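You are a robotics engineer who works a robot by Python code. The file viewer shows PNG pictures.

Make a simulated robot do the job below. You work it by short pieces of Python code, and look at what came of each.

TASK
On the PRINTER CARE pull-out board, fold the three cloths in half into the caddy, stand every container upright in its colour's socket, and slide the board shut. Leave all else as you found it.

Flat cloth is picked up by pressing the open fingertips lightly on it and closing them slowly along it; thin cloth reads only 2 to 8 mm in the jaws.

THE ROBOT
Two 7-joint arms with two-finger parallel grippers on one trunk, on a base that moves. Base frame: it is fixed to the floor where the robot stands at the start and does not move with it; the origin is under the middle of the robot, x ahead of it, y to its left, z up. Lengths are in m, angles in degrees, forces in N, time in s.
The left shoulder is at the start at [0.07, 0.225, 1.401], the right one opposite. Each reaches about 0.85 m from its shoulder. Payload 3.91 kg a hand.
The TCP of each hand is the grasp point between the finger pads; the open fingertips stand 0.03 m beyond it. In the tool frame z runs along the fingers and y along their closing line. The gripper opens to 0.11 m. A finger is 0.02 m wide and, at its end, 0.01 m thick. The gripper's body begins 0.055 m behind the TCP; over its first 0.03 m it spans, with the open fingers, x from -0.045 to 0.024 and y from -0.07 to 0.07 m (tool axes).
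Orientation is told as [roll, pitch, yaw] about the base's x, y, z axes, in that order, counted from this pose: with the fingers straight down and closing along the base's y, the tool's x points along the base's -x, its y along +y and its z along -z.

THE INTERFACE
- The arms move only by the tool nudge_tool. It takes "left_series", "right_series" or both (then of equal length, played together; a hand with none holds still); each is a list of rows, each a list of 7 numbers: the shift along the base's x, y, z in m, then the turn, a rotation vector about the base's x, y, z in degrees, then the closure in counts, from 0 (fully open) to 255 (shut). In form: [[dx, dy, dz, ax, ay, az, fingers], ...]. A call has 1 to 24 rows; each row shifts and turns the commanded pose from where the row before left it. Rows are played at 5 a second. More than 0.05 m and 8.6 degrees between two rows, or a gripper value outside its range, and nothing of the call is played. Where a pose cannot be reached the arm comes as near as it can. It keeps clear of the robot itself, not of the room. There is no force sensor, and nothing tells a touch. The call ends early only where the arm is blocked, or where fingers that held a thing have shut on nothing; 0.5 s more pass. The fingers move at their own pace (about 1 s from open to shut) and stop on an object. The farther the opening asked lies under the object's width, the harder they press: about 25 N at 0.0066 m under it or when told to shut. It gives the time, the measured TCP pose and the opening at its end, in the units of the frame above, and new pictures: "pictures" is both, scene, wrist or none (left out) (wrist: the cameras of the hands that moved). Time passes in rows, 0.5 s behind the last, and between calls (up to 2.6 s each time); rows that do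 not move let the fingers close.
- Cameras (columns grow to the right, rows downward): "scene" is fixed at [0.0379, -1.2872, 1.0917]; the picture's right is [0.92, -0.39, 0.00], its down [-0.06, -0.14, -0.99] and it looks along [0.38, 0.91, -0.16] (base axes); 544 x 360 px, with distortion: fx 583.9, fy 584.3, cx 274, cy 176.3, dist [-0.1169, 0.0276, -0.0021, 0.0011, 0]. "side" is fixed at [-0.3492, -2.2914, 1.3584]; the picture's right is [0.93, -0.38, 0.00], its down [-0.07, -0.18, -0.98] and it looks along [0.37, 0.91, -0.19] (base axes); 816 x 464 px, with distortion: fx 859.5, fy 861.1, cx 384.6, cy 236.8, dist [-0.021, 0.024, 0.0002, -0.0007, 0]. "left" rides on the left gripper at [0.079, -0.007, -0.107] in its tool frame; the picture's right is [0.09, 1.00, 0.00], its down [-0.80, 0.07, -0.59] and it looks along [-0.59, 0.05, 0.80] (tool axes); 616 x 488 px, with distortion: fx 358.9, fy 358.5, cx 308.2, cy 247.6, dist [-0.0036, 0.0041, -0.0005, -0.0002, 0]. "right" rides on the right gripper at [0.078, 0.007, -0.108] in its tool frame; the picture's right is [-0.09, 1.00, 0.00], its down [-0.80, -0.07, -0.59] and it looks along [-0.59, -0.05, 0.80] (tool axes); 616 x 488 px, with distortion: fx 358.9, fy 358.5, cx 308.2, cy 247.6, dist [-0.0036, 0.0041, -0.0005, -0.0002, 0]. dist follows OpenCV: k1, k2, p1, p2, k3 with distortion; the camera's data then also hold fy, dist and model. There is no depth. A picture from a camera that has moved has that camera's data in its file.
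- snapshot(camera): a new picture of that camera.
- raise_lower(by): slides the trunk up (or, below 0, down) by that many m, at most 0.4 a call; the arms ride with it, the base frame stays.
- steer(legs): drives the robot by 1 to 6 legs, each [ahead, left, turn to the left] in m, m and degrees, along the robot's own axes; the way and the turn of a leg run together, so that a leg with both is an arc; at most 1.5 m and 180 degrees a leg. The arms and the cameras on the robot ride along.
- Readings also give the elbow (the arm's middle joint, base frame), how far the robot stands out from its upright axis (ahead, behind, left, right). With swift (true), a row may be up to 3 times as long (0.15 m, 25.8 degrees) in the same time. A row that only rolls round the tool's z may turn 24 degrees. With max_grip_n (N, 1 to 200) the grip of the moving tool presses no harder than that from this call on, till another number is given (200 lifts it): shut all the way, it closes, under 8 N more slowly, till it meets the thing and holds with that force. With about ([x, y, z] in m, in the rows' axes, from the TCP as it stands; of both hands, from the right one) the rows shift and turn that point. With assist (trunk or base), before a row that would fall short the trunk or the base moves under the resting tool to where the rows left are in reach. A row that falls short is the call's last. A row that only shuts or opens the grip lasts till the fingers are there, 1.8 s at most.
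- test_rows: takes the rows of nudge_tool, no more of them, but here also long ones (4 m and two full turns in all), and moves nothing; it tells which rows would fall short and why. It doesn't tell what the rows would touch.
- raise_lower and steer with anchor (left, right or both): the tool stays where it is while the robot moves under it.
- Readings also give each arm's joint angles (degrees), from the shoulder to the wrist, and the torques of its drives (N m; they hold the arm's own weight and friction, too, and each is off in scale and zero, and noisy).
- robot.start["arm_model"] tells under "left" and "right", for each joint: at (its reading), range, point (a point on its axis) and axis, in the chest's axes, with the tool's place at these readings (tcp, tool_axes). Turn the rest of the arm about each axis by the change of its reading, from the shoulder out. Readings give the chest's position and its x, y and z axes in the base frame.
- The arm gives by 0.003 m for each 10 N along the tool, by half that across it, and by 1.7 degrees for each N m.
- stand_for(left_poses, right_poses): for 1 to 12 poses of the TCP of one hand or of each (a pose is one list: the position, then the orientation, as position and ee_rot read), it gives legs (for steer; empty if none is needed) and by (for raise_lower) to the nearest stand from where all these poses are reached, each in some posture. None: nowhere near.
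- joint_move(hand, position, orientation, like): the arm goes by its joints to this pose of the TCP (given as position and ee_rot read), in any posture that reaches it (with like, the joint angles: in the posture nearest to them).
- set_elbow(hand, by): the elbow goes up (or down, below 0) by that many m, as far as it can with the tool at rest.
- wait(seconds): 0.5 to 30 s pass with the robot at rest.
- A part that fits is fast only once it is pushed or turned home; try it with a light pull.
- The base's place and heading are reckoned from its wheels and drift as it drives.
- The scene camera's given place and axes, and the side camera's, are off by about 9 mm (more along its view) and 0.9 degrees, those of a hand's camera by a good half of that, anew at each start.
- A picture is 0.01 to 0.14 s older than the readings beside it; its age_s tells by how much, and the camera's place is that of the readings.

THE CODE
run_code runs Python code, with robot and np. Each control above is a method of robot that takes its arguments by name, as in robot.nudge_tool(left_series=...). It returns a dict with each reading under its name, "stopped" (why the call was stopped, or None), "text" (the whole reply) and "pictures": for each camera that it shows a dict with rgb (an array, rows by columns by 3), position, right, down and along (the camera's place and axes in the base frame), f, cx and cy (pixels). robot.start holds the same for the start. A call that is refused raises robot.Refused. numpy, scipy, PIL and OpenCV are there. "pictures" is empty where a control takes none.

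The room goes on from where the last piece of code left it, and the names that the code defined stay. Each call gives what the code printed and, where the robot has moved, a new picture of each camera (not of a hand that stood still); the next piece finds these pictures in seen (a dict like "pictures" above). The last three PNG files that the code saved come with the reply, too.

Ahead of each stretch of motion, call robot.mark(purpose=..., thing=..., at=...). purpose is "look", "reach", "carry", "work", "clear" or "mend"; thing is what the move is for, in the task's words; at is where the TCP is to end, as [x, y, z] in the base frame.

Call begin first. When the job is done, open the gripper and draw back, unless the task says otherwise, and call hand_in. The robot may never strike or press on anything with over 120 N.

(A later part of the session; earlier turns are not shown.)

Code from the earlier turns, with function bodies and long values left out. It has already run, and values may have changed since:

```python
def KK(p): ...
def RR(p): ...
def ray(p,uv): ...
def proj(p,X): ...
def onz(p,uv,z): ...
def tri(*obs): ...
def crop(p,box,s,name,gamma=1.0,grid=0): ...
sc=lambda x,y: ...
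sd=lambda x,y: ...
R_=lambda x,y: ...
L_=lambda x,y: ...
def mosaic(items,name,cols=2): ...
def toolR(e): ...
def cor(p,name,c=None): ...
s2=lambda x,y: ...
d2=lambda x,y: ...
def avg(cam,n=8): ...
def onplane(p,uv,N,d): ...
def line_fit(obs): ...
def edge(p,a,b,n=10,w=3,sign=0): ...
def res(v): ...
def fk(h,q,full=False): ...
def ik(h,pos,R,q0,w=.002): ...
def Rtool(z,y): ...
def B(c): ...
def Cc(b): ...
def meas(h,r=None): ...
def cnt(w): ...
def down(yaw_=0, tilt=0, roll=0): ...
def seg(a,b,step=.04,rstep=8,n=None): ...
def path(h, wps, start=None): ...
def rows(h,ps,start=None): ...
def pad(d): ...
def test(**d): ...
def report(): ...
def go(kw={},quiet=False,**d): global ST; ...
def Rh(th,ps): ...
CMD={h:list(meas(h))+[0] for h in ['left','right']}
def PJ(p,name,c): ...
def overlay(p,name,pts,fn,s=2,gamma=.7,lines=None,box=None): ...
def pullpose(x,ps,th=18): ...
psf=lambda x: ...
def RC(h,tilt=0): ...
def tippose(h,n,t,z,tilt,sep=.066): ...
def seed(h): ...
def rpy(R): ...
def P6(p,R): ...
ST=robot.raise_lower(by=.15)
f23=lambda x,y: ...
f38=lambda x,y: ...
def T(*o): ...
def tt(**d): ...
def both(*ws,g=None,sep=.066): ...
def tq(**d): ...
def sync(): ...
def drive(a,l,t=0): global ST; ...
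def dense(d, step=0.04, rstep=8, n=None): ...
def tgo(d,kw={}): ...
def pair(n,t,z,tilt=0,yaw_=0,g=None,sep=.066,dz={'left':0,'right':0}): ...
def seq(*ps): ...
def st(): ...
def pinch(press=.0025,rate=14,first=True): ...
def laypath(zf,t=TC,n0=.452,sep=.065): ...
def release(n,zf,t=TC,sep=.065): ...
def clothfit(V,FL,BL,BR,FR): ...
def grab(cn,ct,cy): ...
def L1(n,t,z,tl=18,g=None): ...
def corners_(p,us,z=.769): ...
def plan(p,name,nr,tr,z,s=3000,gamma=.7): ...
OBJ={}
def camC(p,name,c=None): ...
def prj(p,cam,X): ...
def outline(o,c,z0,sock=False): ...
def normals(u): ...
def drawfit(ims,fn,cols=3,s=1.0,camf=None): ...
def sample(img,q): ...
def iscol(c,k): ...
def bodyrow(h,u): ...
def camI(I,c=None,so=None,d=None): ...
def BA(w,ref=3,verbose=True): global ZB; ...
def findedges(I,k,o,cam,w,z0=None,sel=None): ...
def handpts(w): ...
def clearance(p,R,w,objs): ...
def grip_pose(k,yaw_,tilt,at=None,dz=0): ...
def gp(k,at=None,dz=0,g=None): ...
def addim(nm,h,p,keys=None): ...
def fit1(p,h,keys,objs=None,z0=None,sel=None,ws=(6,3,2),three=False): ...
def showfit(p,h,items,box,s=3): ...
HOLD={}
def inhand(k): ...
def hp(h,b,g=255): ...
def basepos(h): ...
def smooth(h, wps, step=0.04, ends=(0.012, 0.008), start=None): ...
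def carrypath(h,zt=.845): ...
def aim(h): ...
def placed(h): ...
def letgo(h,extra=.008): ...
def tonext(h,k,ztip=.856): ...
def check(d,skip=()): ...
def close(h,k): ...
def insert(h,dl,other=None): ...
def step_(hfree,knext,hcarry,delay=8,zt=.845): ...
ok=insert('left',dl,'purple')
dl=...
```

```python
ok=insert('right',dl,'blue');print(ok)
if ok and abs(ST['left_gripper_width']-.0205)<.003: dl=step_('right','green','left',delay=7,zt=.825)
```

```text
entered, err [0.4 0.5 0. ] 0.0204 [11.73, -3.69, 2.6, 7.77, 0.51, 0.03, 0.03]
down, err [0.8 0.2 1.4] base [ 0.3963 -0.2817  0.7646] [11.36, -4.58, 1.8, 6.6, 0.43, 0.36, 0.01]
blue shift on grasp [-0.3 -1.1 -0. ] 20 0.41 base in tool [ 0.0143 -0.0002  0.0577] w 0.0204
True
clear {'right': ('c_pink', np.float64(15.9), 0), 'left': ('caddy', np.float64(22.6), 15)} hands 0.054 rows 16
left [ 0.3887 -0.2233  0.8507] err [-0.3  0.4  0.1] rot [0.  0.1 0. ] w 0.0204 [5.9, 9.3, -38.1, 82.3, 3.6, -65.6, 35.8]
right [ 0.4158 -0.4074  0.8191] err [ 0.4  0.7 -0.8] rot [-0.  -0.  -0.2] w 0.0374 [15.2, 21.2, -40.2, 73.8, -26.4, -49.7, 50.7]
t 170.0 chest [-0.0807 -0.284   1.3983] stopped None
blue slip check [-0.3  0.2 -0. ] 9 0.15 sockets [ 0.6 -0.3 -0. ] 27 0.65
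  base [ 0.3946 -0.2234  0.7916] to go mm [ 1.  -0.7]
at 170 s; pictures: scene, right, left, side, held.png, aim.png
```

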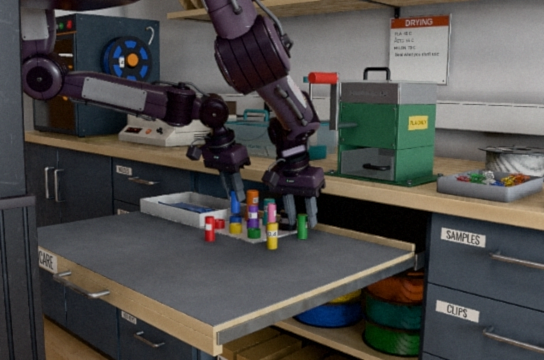

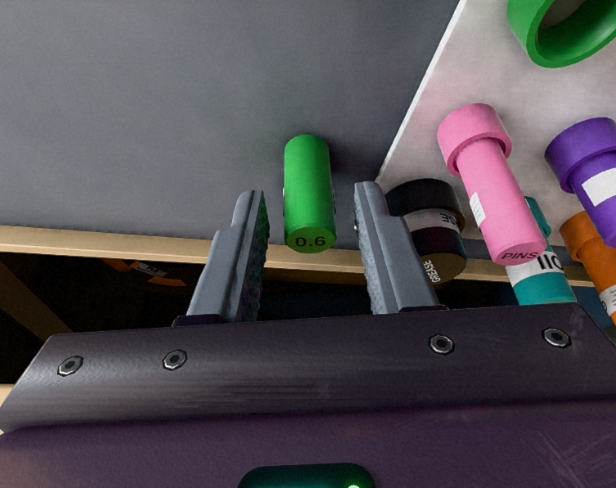

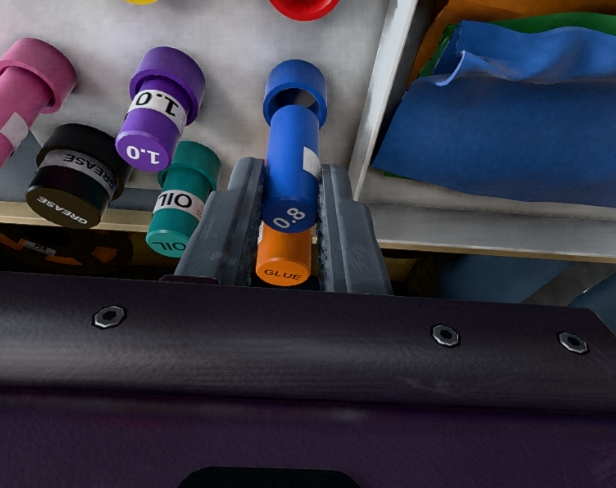

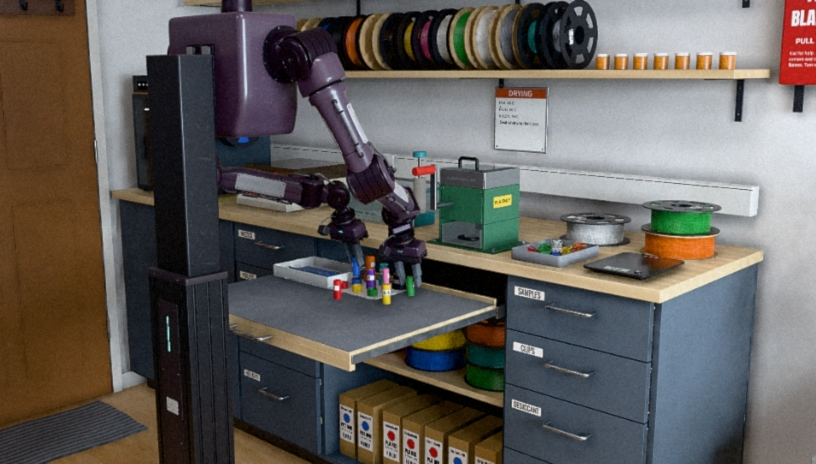

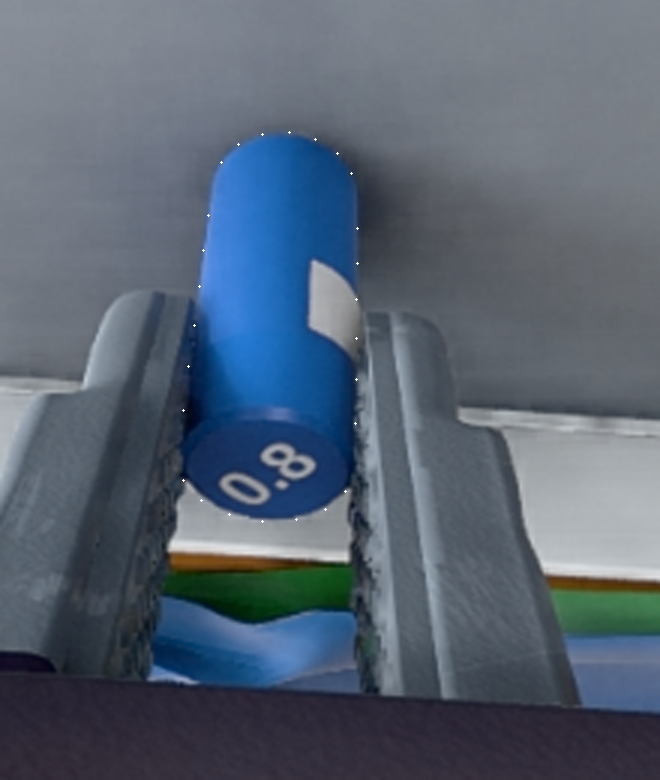

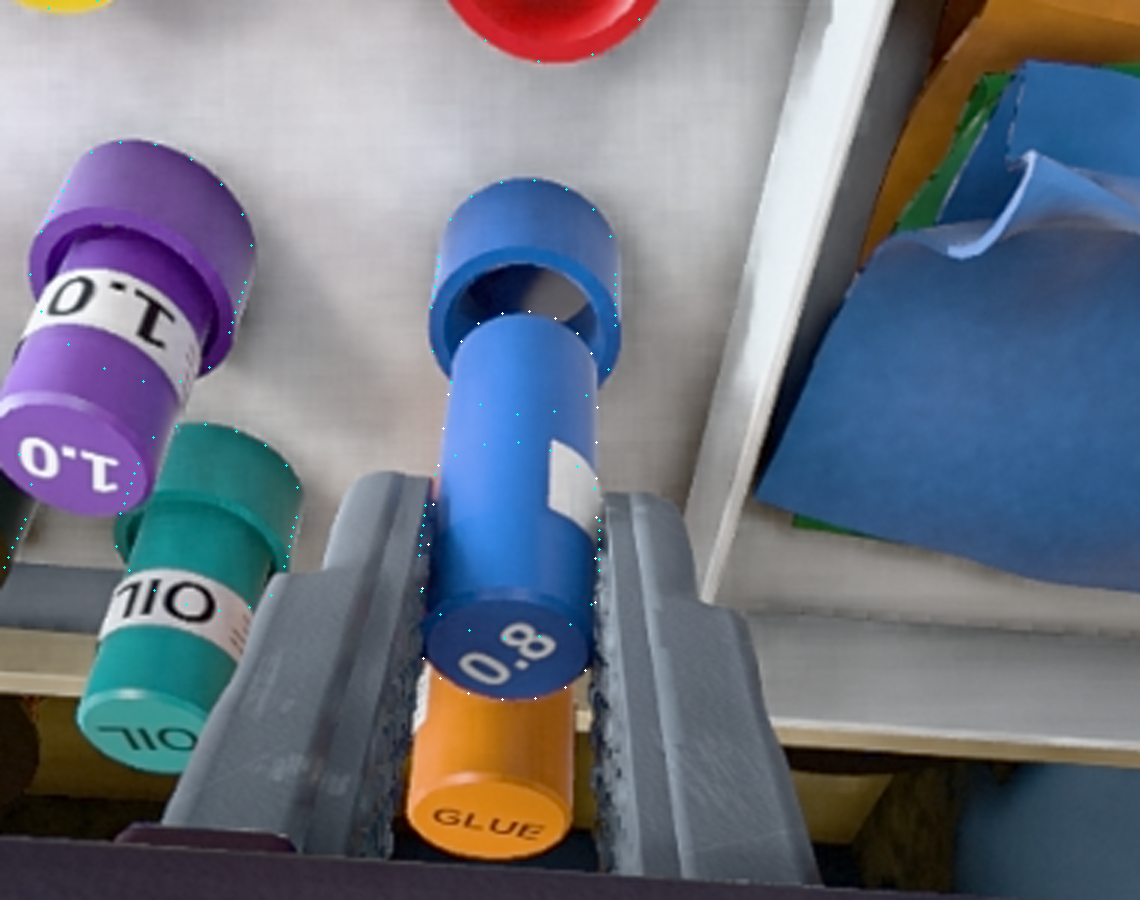

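```python
ok=insert('left',dl,'green');print(ok)
def solo(h,knext,ztip=.84):
    placed(h);kold=HOLD[h]['k'];sync()
    d={h:tonext(h,knext,ztip)}
    robot.mark(purpose='reach',thing=knext+' container',at=list(B(gp(knext)[0])))
    if not check(d,skip=('c_'+knext,'c_'+kold,'s_'+kold)): print('NOT RUN');return False
    if not tgo(d): return False
    close(h,knext);return abs(ST[h+'_gripper_width']-2*OBJ['c_'+knext][2])<.003
def carry(h,zt):
    sync();CMD[h][2]=255;kc=HOLD[h]['k'];d={h:carrypath(h,zt)}
    robot.mark(purpose='carry',thing=kc+' container',at=list(B(gp(kc,OBJ['s_'+kc],.003)[0])))
    if not check(d,skip=('c_'+kc,)): print('NOT RUN');return None
    if tgo(d): return aim(h)
dl=None
if ok and solo('left','red'): dl=carry('left',.812)
```

```text
entered, err [ 0.1 -0.2 -0.4] 0.0204 [9.61, -2.58, 1.48, 7.96, 0.39, 0.22, 0.04]
down, err [0.  0.3 0.8] base [ 0.3955 -0.2237  0.764 ] [10.16, -3.32, 1.34, 6.86, 0.41, 0.53, 0.01]
green shift on grasp [-0.2  1.1  0. ] 17 0.36 base in tool [0.0136 0.0001 0.0575] w 0.0204
True
clear {'left': ('caddy', np.float64(5.4), 0)} hands 0.052 rows 14
left [ 0.2585 -0.2854  0.8176] err [ 0.  -0.4 -1.4] rot [-0.3 -0.5  0.2] w 0.037 [3.9, 15.8, -66.0, 87.1, 21.1, -64.3, 47.8]
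right [ 0.4153 -0.4071  0.8191] err [ 0.5 -0.  -0.1] rot [-0.   0.1 -0. ] w 0.0204 [15.3, 21.0, -40.2, 73.6, -26.5, -50.0, 50.7]
t 175.7 chest [-0.0814 -0.2842  1.3984] stopped None
red shift on grasp [ 0.1 -0.7 -0. ] 18 0.2 base in tool [0.0136 0.0003 0.0564] w 0.0204
clear {'left': ('caddy', np.float64(21.3), 6)} hands 0.082 rows 7
left [ 0.3355 -0.2229  0.8491] err [ 0.1  0.9 -0. ] rot [ 0.2 -0.3  0.1] w 0.0204 [0.8, 16.1, -44.9, 90.9, 7.5, -65.5, 40.3]
right [ 0.4152 -0.407   0.819 ] err [-0.   0.2  0. ] rot [0. 0. 0.] w 0.0204 [15.2, 21.1, -40.2, 73.7, -26.4, -50.0, 50.7]
t 180.9 chest [-0.0811 -0.284   1.3984] stopped None
red slip check [-0.4 -0.1 -0. ] 11 0.51 sockets [ 0.4 -0.1  0. ] 60 0.3
  base [ 0.3425 -0.2227  0.7915] to go mm [-0.  -1.2]
at 181 s; pictures: scene, right, left, side, held.png, aim.png
```

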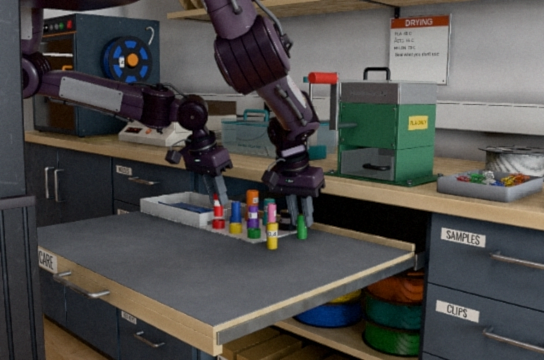

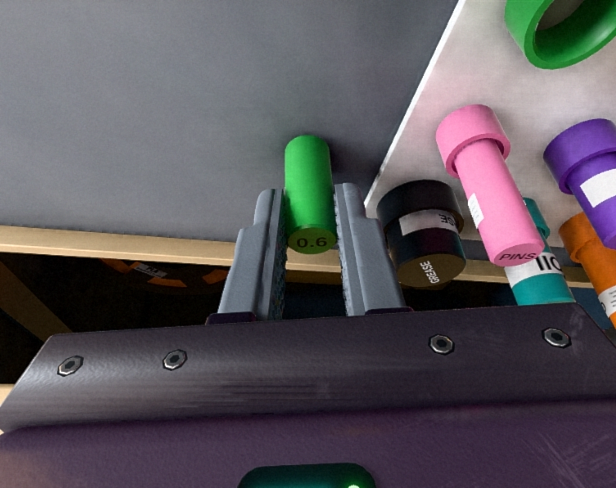

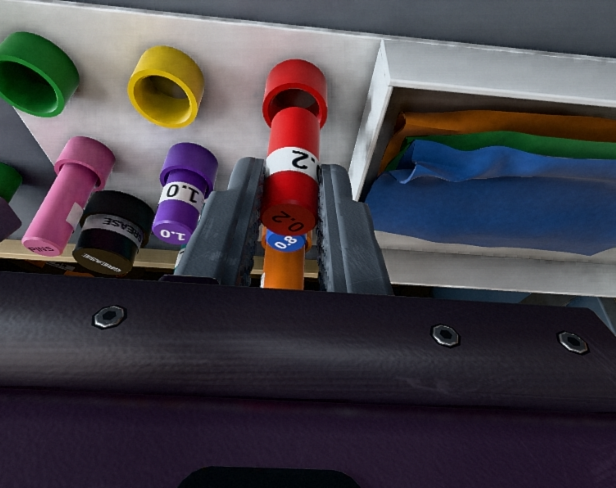

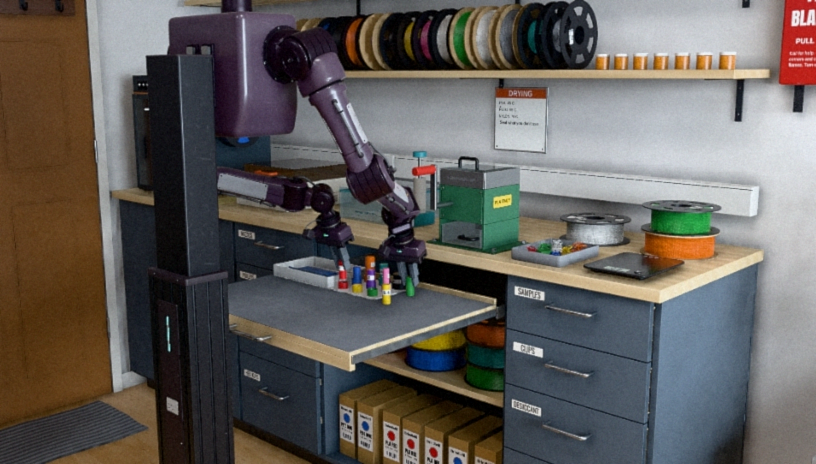

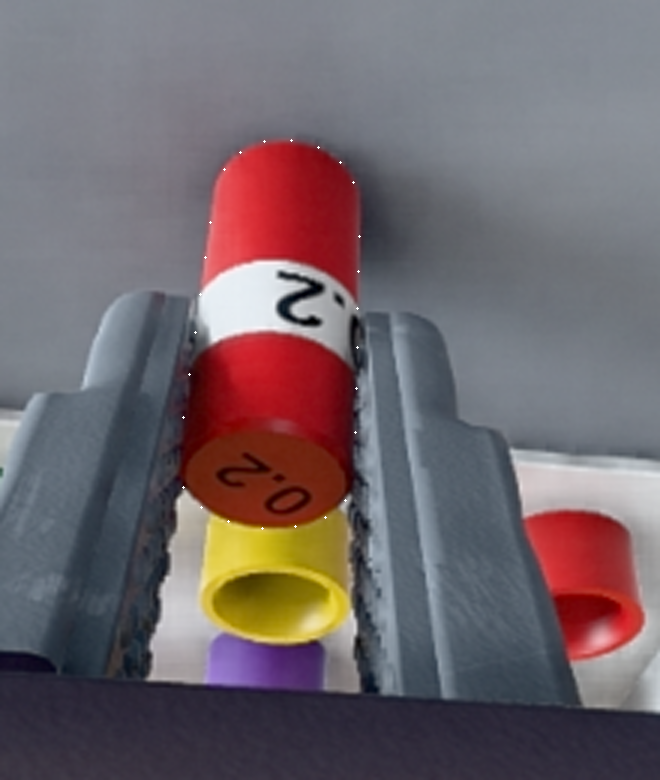

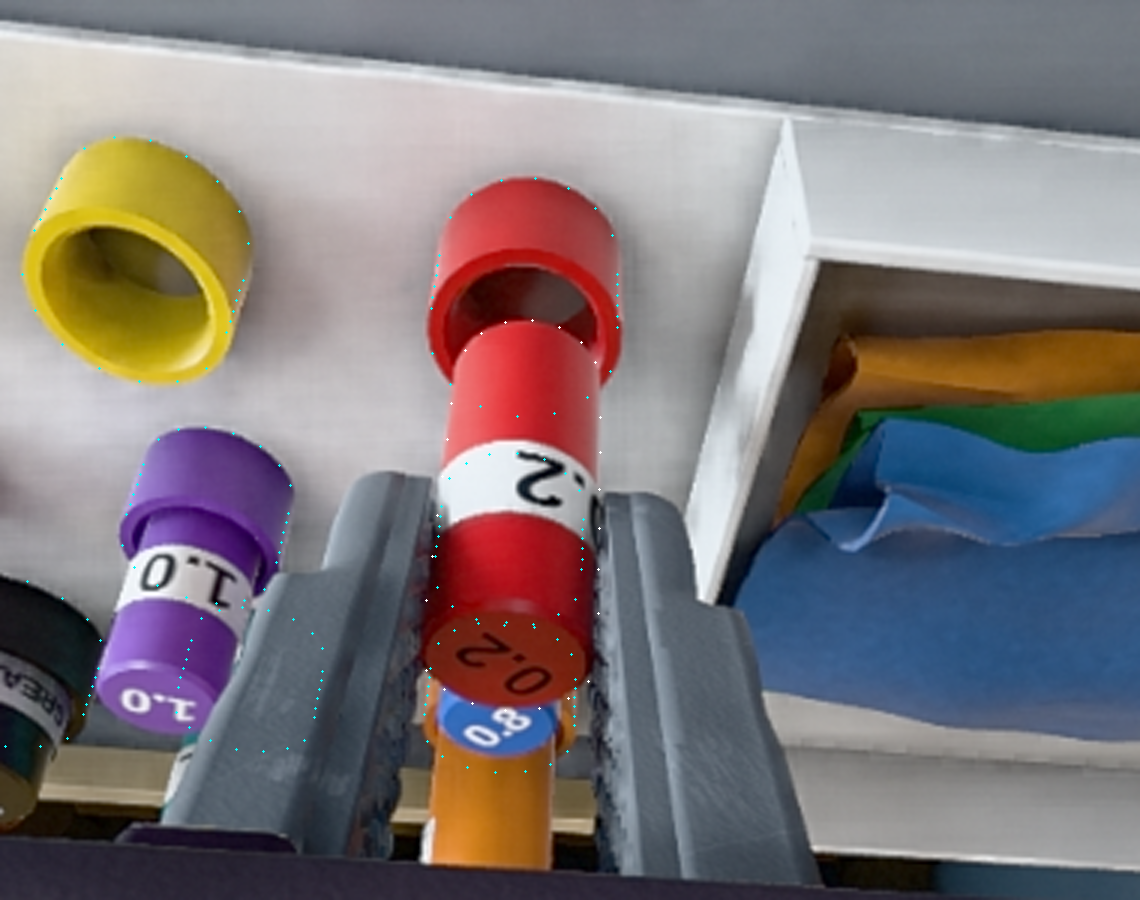

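```python
ok=insert('left',dl);print(ok)
def pushpose(nf,tl,z=.738,t=-.09,g=255):
    R=down(0,tl);return [np.array([nf-.01*np.cos(np.radians(tl)),t,z])-.03*R[:,2],R,g]
sync()
for t_,tl0,tl1 in [(-.09,20,55),(-.06,30,55),(-.12,20,52)]:
    w=[[CMD['left'][0]+[0,0,.05],CMD['left'][1],255],pushpose(.1,20,.82,t_),pushpose(-.045,tl0,.80,t_),pushpose(-.045,tl0,t=t_)]+[pushpose(n,np.interp(n,[-.03,.4],[tl0,tl1]),t=t_) for n in np.linspace(0,.545,10)]
    print(t_,tl0,tl1,tq(left=w))
```

```text
entered, err [ 0.1 -0.5 -0.1] 0.0204 [7.9, -2.28, 1.86, 7.48, 0.33, 0.34, -0.01]
down, err [-0.  -0.4  1.2] base [ 0.3424 -0.2244  0.7644] [6.63, -1.77, 1.61, 6.18, 0.4, 0.34, 0.01]
True
-0.09 20 55 every row is in reach
-0.06 30 55 every row is in reach
-0.12 20 52 every row is in reach
at 183 s; pictures: scene, left, side
```

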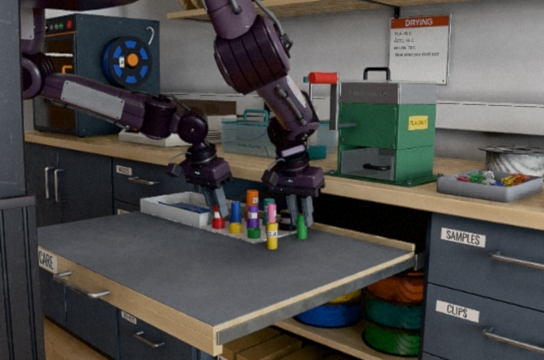

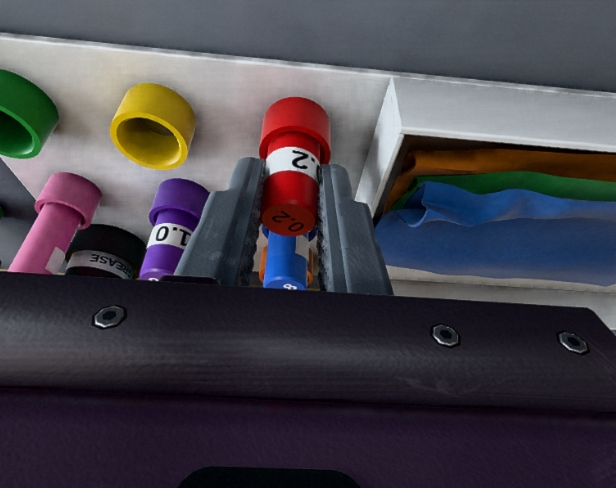

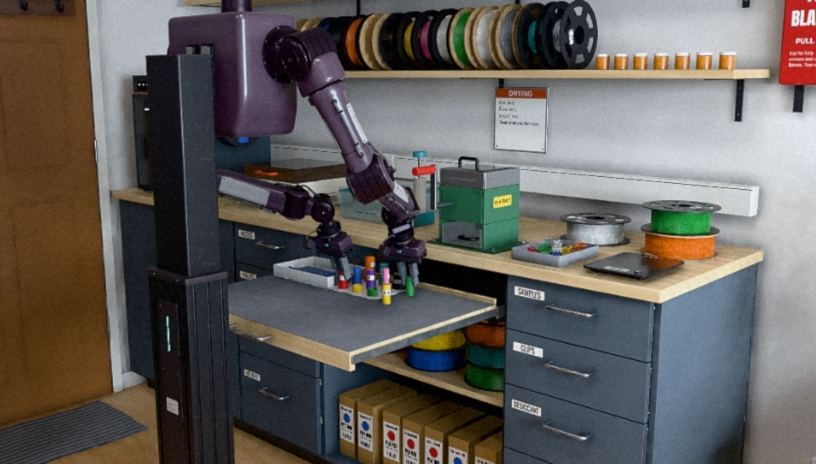

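```python
placed('left');sync();CMD['right'][2]=255
a=letgo('left',.007);p,R,g=a[-1];wait_=pushpose(.12,20,.86,-.09,g)
a=a+smooth('left',[[p+[0,0,.045],R,g],[p+[-.03,.02,.06],R,g],wait_],start=a[-1],step=.045)
b=[CMD['right']]*8+carrypath('right',.822)
d=pad({'left':a,'right':b})
robot.mark(purpose='carry',thing='green container',at=list(B(gp('green',OBJ['s_green'],.003)[0])))
dl=None
if check(d,skip=('c_green','c_red','s_red')) and tgo(d): dl=aim('right')
```

```text
clear {'left': ('caddy', np.float64(6.9), 0), 'right': ('c_pink', np.float64(25.7), 11)} hands 0.081 rows 16
left [ 0.101  -0.0903  0.8863] err [ 0.6 -0.3 -1.9] rot [-0.1 -0.  -0. ] w 0.0273 [-31.6, 56.5, -54.5, 125.3, 33.1, -51.7, 43.0]
right [ 0.3361 -0.3425  0.8503] err [ 0.5 -1.1  0.1] rot [ 0.1 -0.3  0.3] w 0.0204 [9.4, 24.2, -49.8, 90.9, -20.7, -59.8, 58.0]
t 187.7 chest [-0.0828 -0.2826  1.3986] stopped None
green slip check [-0.5 -0.3  0. ] 13 0.09 sockets [ 0.6 -0.8  0. ] 48 0.34
  base [ 0.3429 -0.3407  0.7916] to go mm [-0.2  0.2]
at 188 s; pictures: scene, right, left, side, aim.png
```

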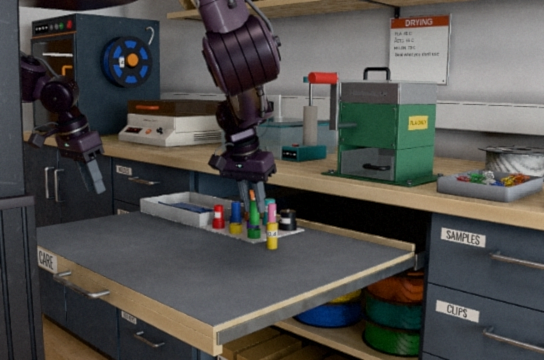

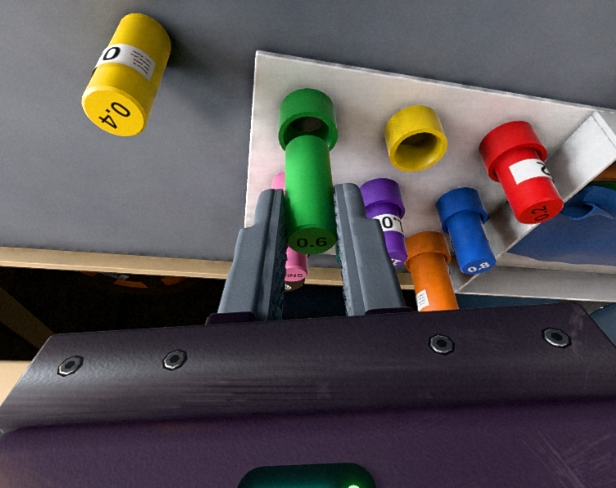

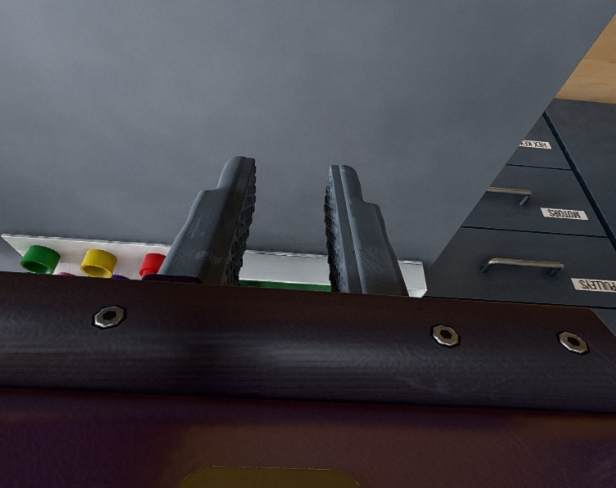

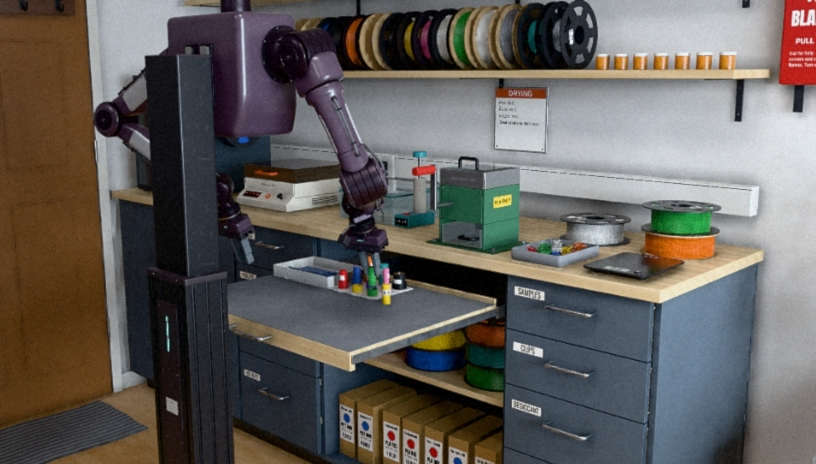

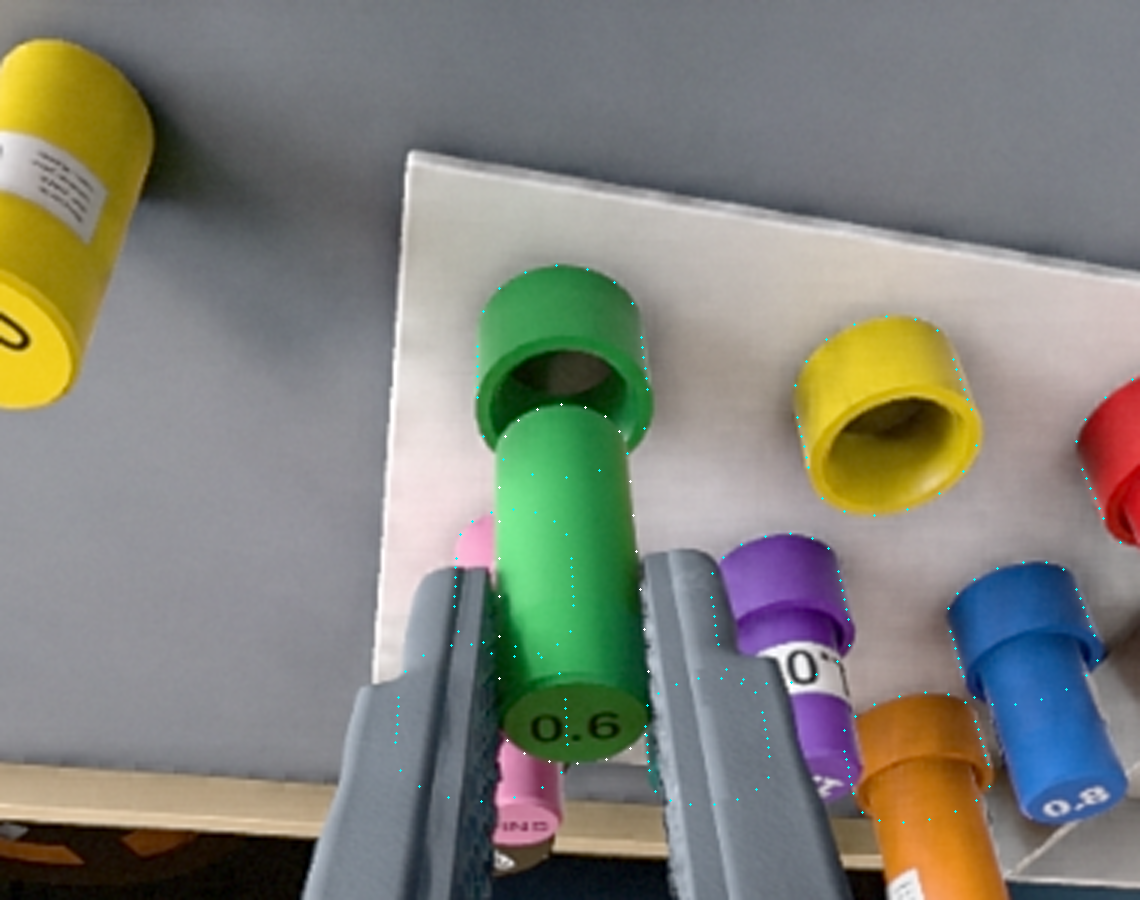

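```python
ok=insert('right',dl);print(ok);dl=None
if ok and solo('right','yellow',.83): dl=carry('right',.832)
```

```text
entered, err [ 0.3  0.5 -0.3] 0.0204 [9.75, -0.41, 2.47, 7.13, 0.62, -0.08, 0.01]
down, err [0.5 0.6 0.8] base [ 0.3432 -0.3398  0.764 ] [9.05, -0.6, 2.28, 5.97, 0.64, 0.21, -0.04]
True
clear {'right': ('s_yellow', np.float64(22.5), 0)} hands 0.235 rows 13
left [ 0.101  -0.0907  0.8865] err [ 0.2 -0.3  0. ] rot [0. 0. 0.] w 0.0273 [-31.6, 56.5, -54.4, 125.2, 33.0, -51.7, 43.1]
right [ 0.3126 -0.4161  0.8178] err [-0.3 -0.8 -1. ] rot [-0.2  0.2 -0.1] w 0.0363 [2.9, 31.7, -47.7, 92.1, -13.9, -55.1, 61.7]
t 193.0 chest [-0.0831 -0.283   1.3988] stopped None
yellow shift on grasp [ 0.3 -0.7  0. ] 22 0.6 base in tool [0.0125 0.0003 0.0568] w 0.0204
clear {'right': ('c_green', np.float64(26.1), 8)} hands 0.196 rows 9
left [ 0.101  -0.0902  0.8864] err [ 0.1  0.4 -0.1] rot [-0.1 -0.  -0. ] w 0.0273 [-31.6, 56.6, -54.5, 125.4, 33.2, -51.7, 43.0]
right [ 0.3354 -0.2818  0.8489] err [ 0.9  0.7 -0.3] rot [-0.1 -0.  -0.1] w 0.0204 [15.0, 15.7, -59.3, 84.4, -10.9, -66.8, 65.9]
t 197.8 chest [-0.0829 -0.2822  1.398 ] stopped None
yellow slip check [0.6 0.  0. ] 13 0.31 sockets [0.7 0.  0. ] 17 0.26
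  base [ 0.343  -0.2812  0.7912] to go mm [-0.2 -0.6]
at 198 s; pictures: scene, right, side, held.png, aim.png
```

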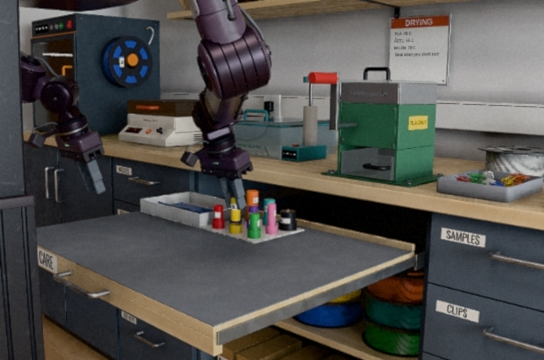

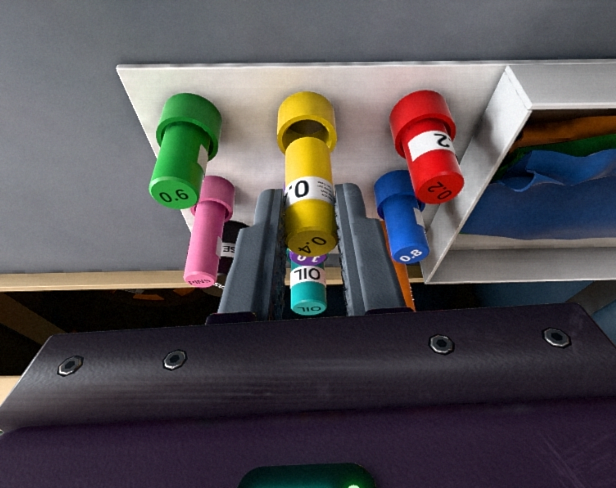

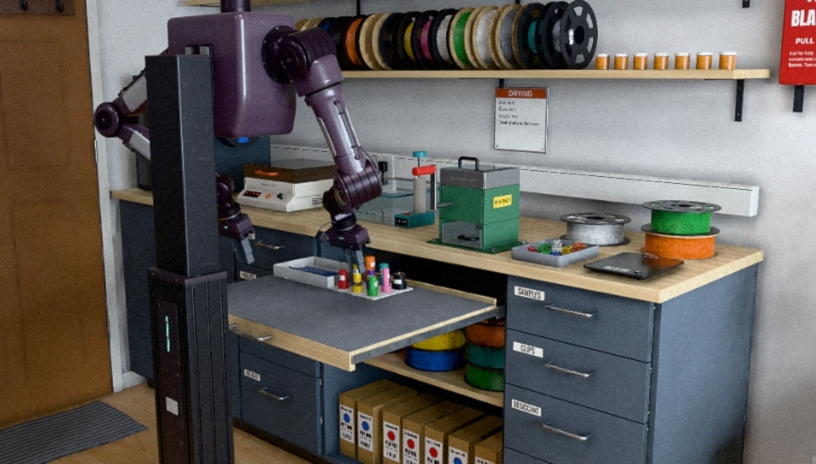

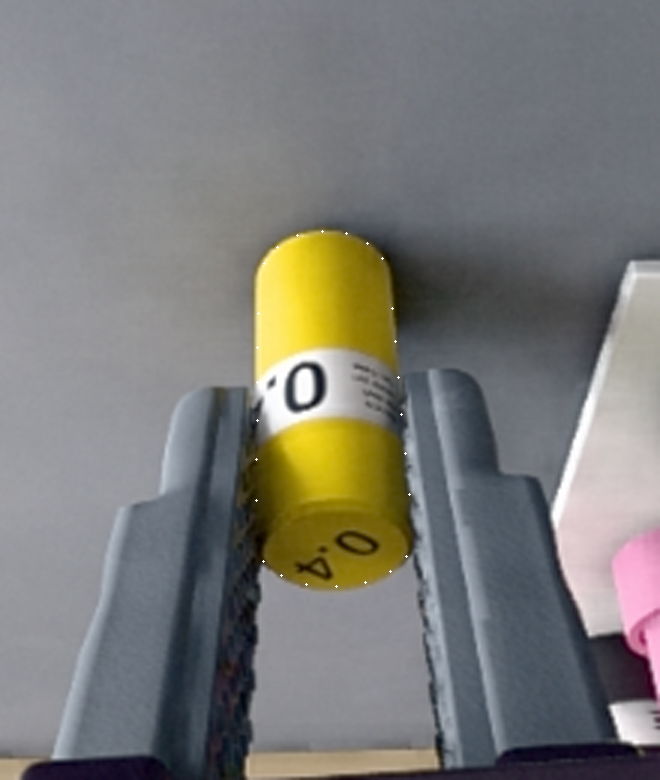

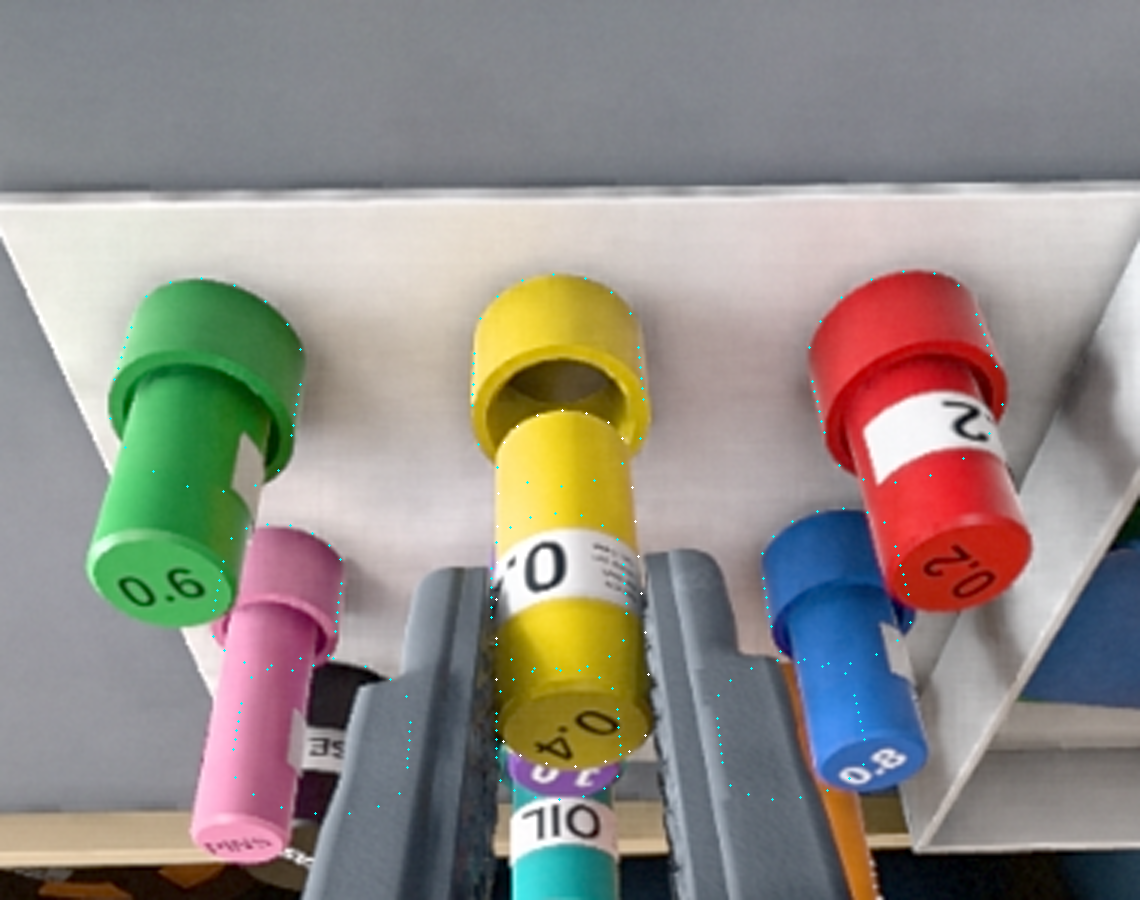

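```python
ok=insert('right',dl);print(ok)
if ok:
    placed('right');sync()
    a=letgo('right');p,R,g=a[-1]
    a=a+smooth('right',[[p+[0,0,.05],R,g],[np.array([.31,-.36,.93]),down(15,14),cnt(.07)],[np.array([.29,-.43,.97]),down(22,12),0]],start=a[-1],step=.04)
    b=smooth('left',[pushpose(-.03,20,.81),pushpose(-.048,20,.775),pushpose(-.048,20)],step=.04)
    d=pad({'right':a,'left':b})
    robot.mark(purpose='reach',thing='PRINTER CARE pull-out board',at=list(B(b[-1][0])))
    print(np.round([x[0]+.03*x[1][:,2] for x in b],3).tolist())
    if check(d,skip=('c_yellow','s_yellow')): tgo(d)
    VF={c:avg(c,4) for c in ['right','scene']}
    crop(VF['right'],(150,0,616,320),3,'a.png',.75);crop(VF['scene'],(125,170,325,260),7,'b.png',.7)
```

```text
entered, err [-0.2  0.2  0. ] 0.0204 [9.82, -4.09, 2.65, 7.53, 0.39, 0.03, 0.01]
down, err [-0.2 -0.2  0.7] base [ 0.3428 -0.2819  0.7639] [9.08, -2.38, 1.64, 6.81, 0.33, -0.2, 0.06]
True
[[0.097, -0.09, 0.854], [0.076, -0.09, 0.847], [0.049, -0.09, 0.838], [0.015, -0.09, 0.827], [-0.019, -0.09, 0.816], [-0.044, -0.09, 0.801], [-0.055, -0.09, 0.779], [-0.057, -0.09, 0.76], [-0.057, -0.09, 0.746], [-0.057, -0.09, 0.738]]
clear {'right': ('c_green', np.float64(14.2), 0), 'left': (None, 99)} hands 0.205 rows 13
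left [-0.0681 -0.0904  0.7669] err [-0.5 -0.4  0.7] rot [-0.1  0.2 -0.2] w 0.0 [-38.7, 41.6, -66.7, 93.7, 45.6, -25.5, 43.2]
right [ 0.29   -0.4301  0.9699] err [-0.  -0.1 -0.1] rot [ 0.1  0.1 -0.3] w 0.11 [-14.2, -9.3, 5.9, 116.2, -63.6, -91.5, 33.0]
t 203.4 chest [-0.0843 -0.2825  1.3986] stopped None
at 203 s; pictures: scene, right, left, side, a.png, b.png
```

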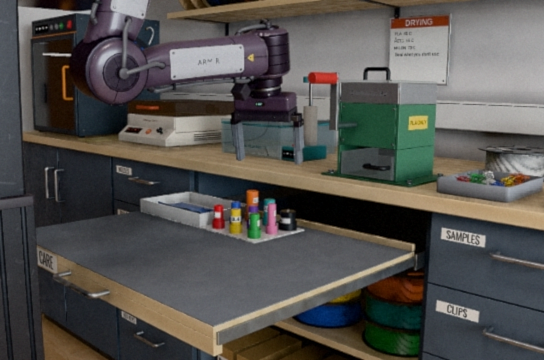

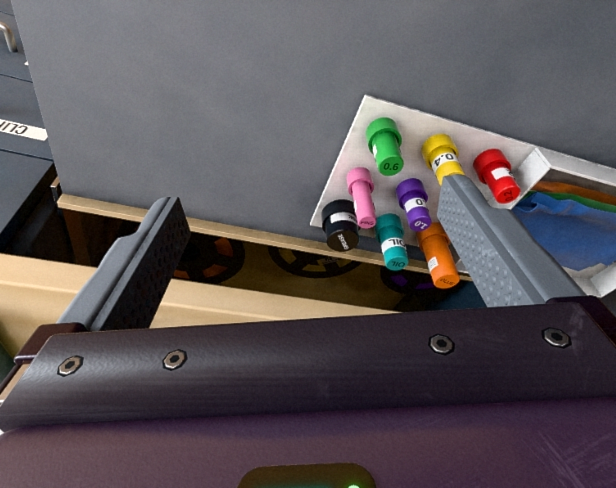

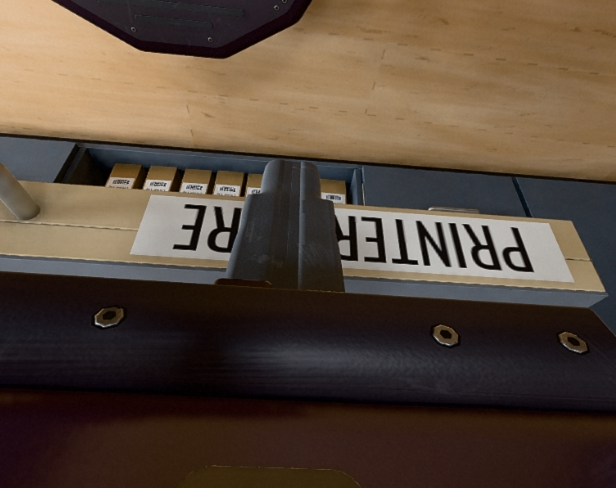

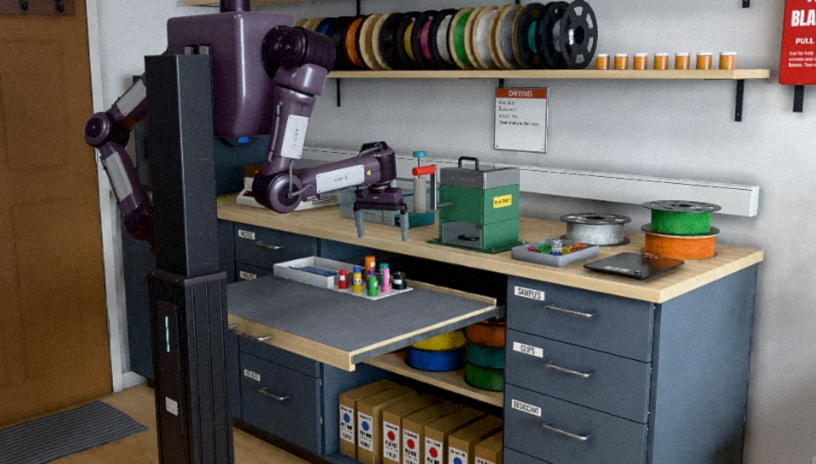

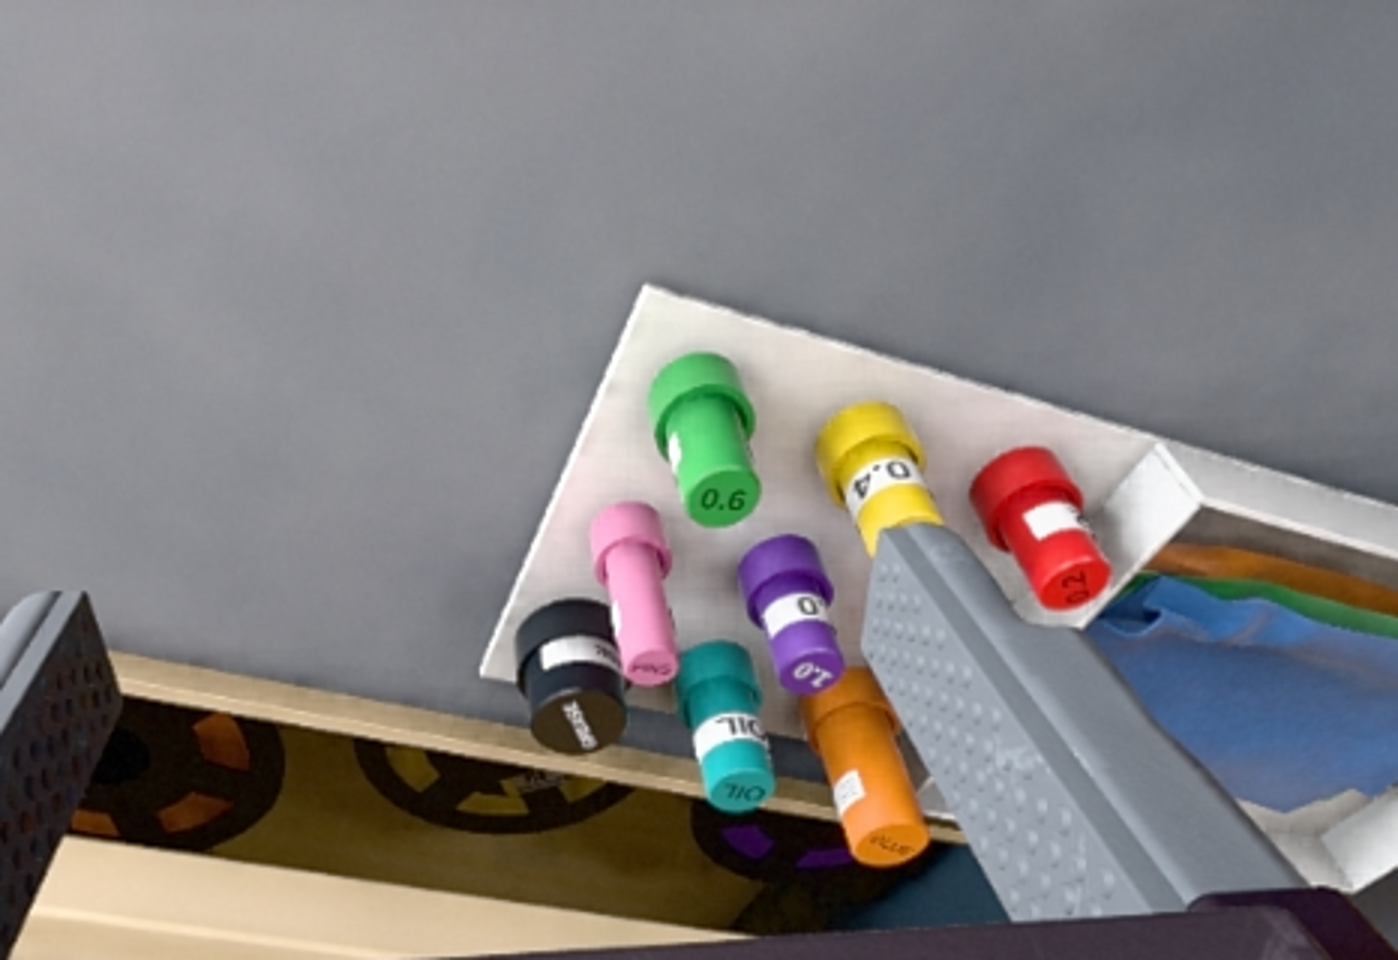

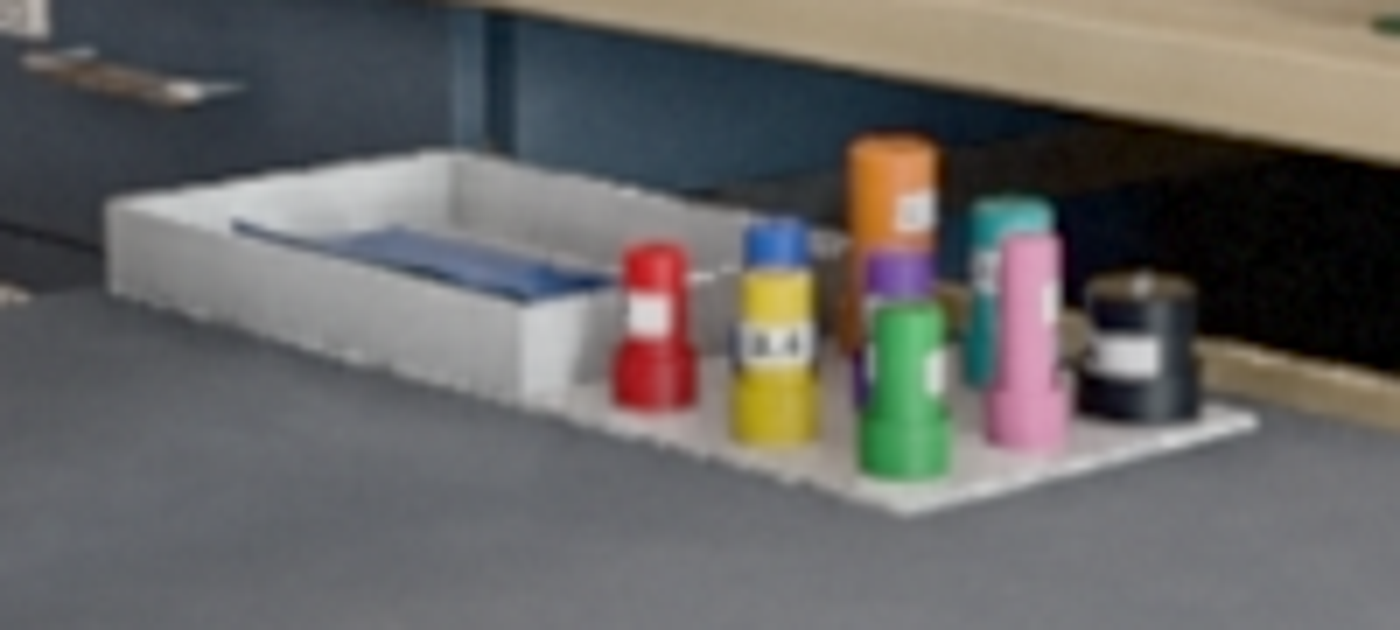

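```python
pL=cor(seen['left'],'left')
print('front',Cc(onz(pL,(150,196),.7173)),Cc(onz(pL,(549,224),.7173)),Cc(onz(pL,(131,254),.754)),Cc(onz(pL,(574,283),.754)))
sync()
st_=[.01,.008,.006,.008,.014,.02,.026]+[.03]*13+[.026,.02,.014,.009]
ns=-.048+np.cumsum(st_);ns=ns+(.508-ns[-1])*np.linspace(0,1,len(ns))**2;print(np.round(ns,3))
tl=lambda n:np.interp(n,[-.03,.40],[20,55])
d={'left':[pushpose(n,tl(n)) for n in ns]}
print([clearance(p,R,0,{}) for p,R,g in d['left'][-3:]],clearance(*pushpose(.535,55)[:2],0,{}))
robot.mark(purpose='work',thing='PRINTER CARE pull-out board',at=list(B(pushpose(.531,55)[0])))
tgo(d);st()
```

```text
front [-0.0176 -0.1622  0.7173] [-0.019   0.0498  0.7173] [-0.0199 -0.1602  0.754 ] [-0.0199  0.0485  0.754 ]
[-0.038 -0.03  -0.024 -0.016 -0.002  0.018  0.044  0.074  0.105  0.135
  0.165  0.195  0.225  0.256  0.286  0.316  0.346  0.377  0.407  0.437
  0.464  0.484  0.499  0.508]
[('caddy', np.float64(0.0)), ('caddy', np.float64(0.0)), ('caddy', np.float64(0.0))] ('caddy', np.float64(0.0))
left [ 0.4726 -0.089   0.7508] err [-5.1  1.  -4.4] rot [0.2 0.8 0. ] w 0.0 [16.7, 12.6, -51.8, 39.4, 22.2, -5.5, 47.0]
right [ 0.2898 -0.4301  0.9692] err [-0.1 -0.1 -0.7] rot [0. 0. 0.] w 0.11 [-14.6, -9.2, 5.7, 116.6, -63.6, -91.5, 33.2]
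t 208.7 chest [-0.0821 -0.2827  1.3981] stopped None
  left tip [ 0.497  -0.0889  0.7333] err [-5.1  1.  -4.4] w 0.0 [18.82, -0.37, 3.67, 7.4, 2.67, 1.87, -0.05]
  right tip [ 0.2956 -0.4278  0.9398] err [-0.1 -0.1 -0.7] w 0.11 [4.92, -2.84, -2.01, 8.18, 0.11, 0.07, 0.0]
at 209 s; pictures: scene, left, side
```

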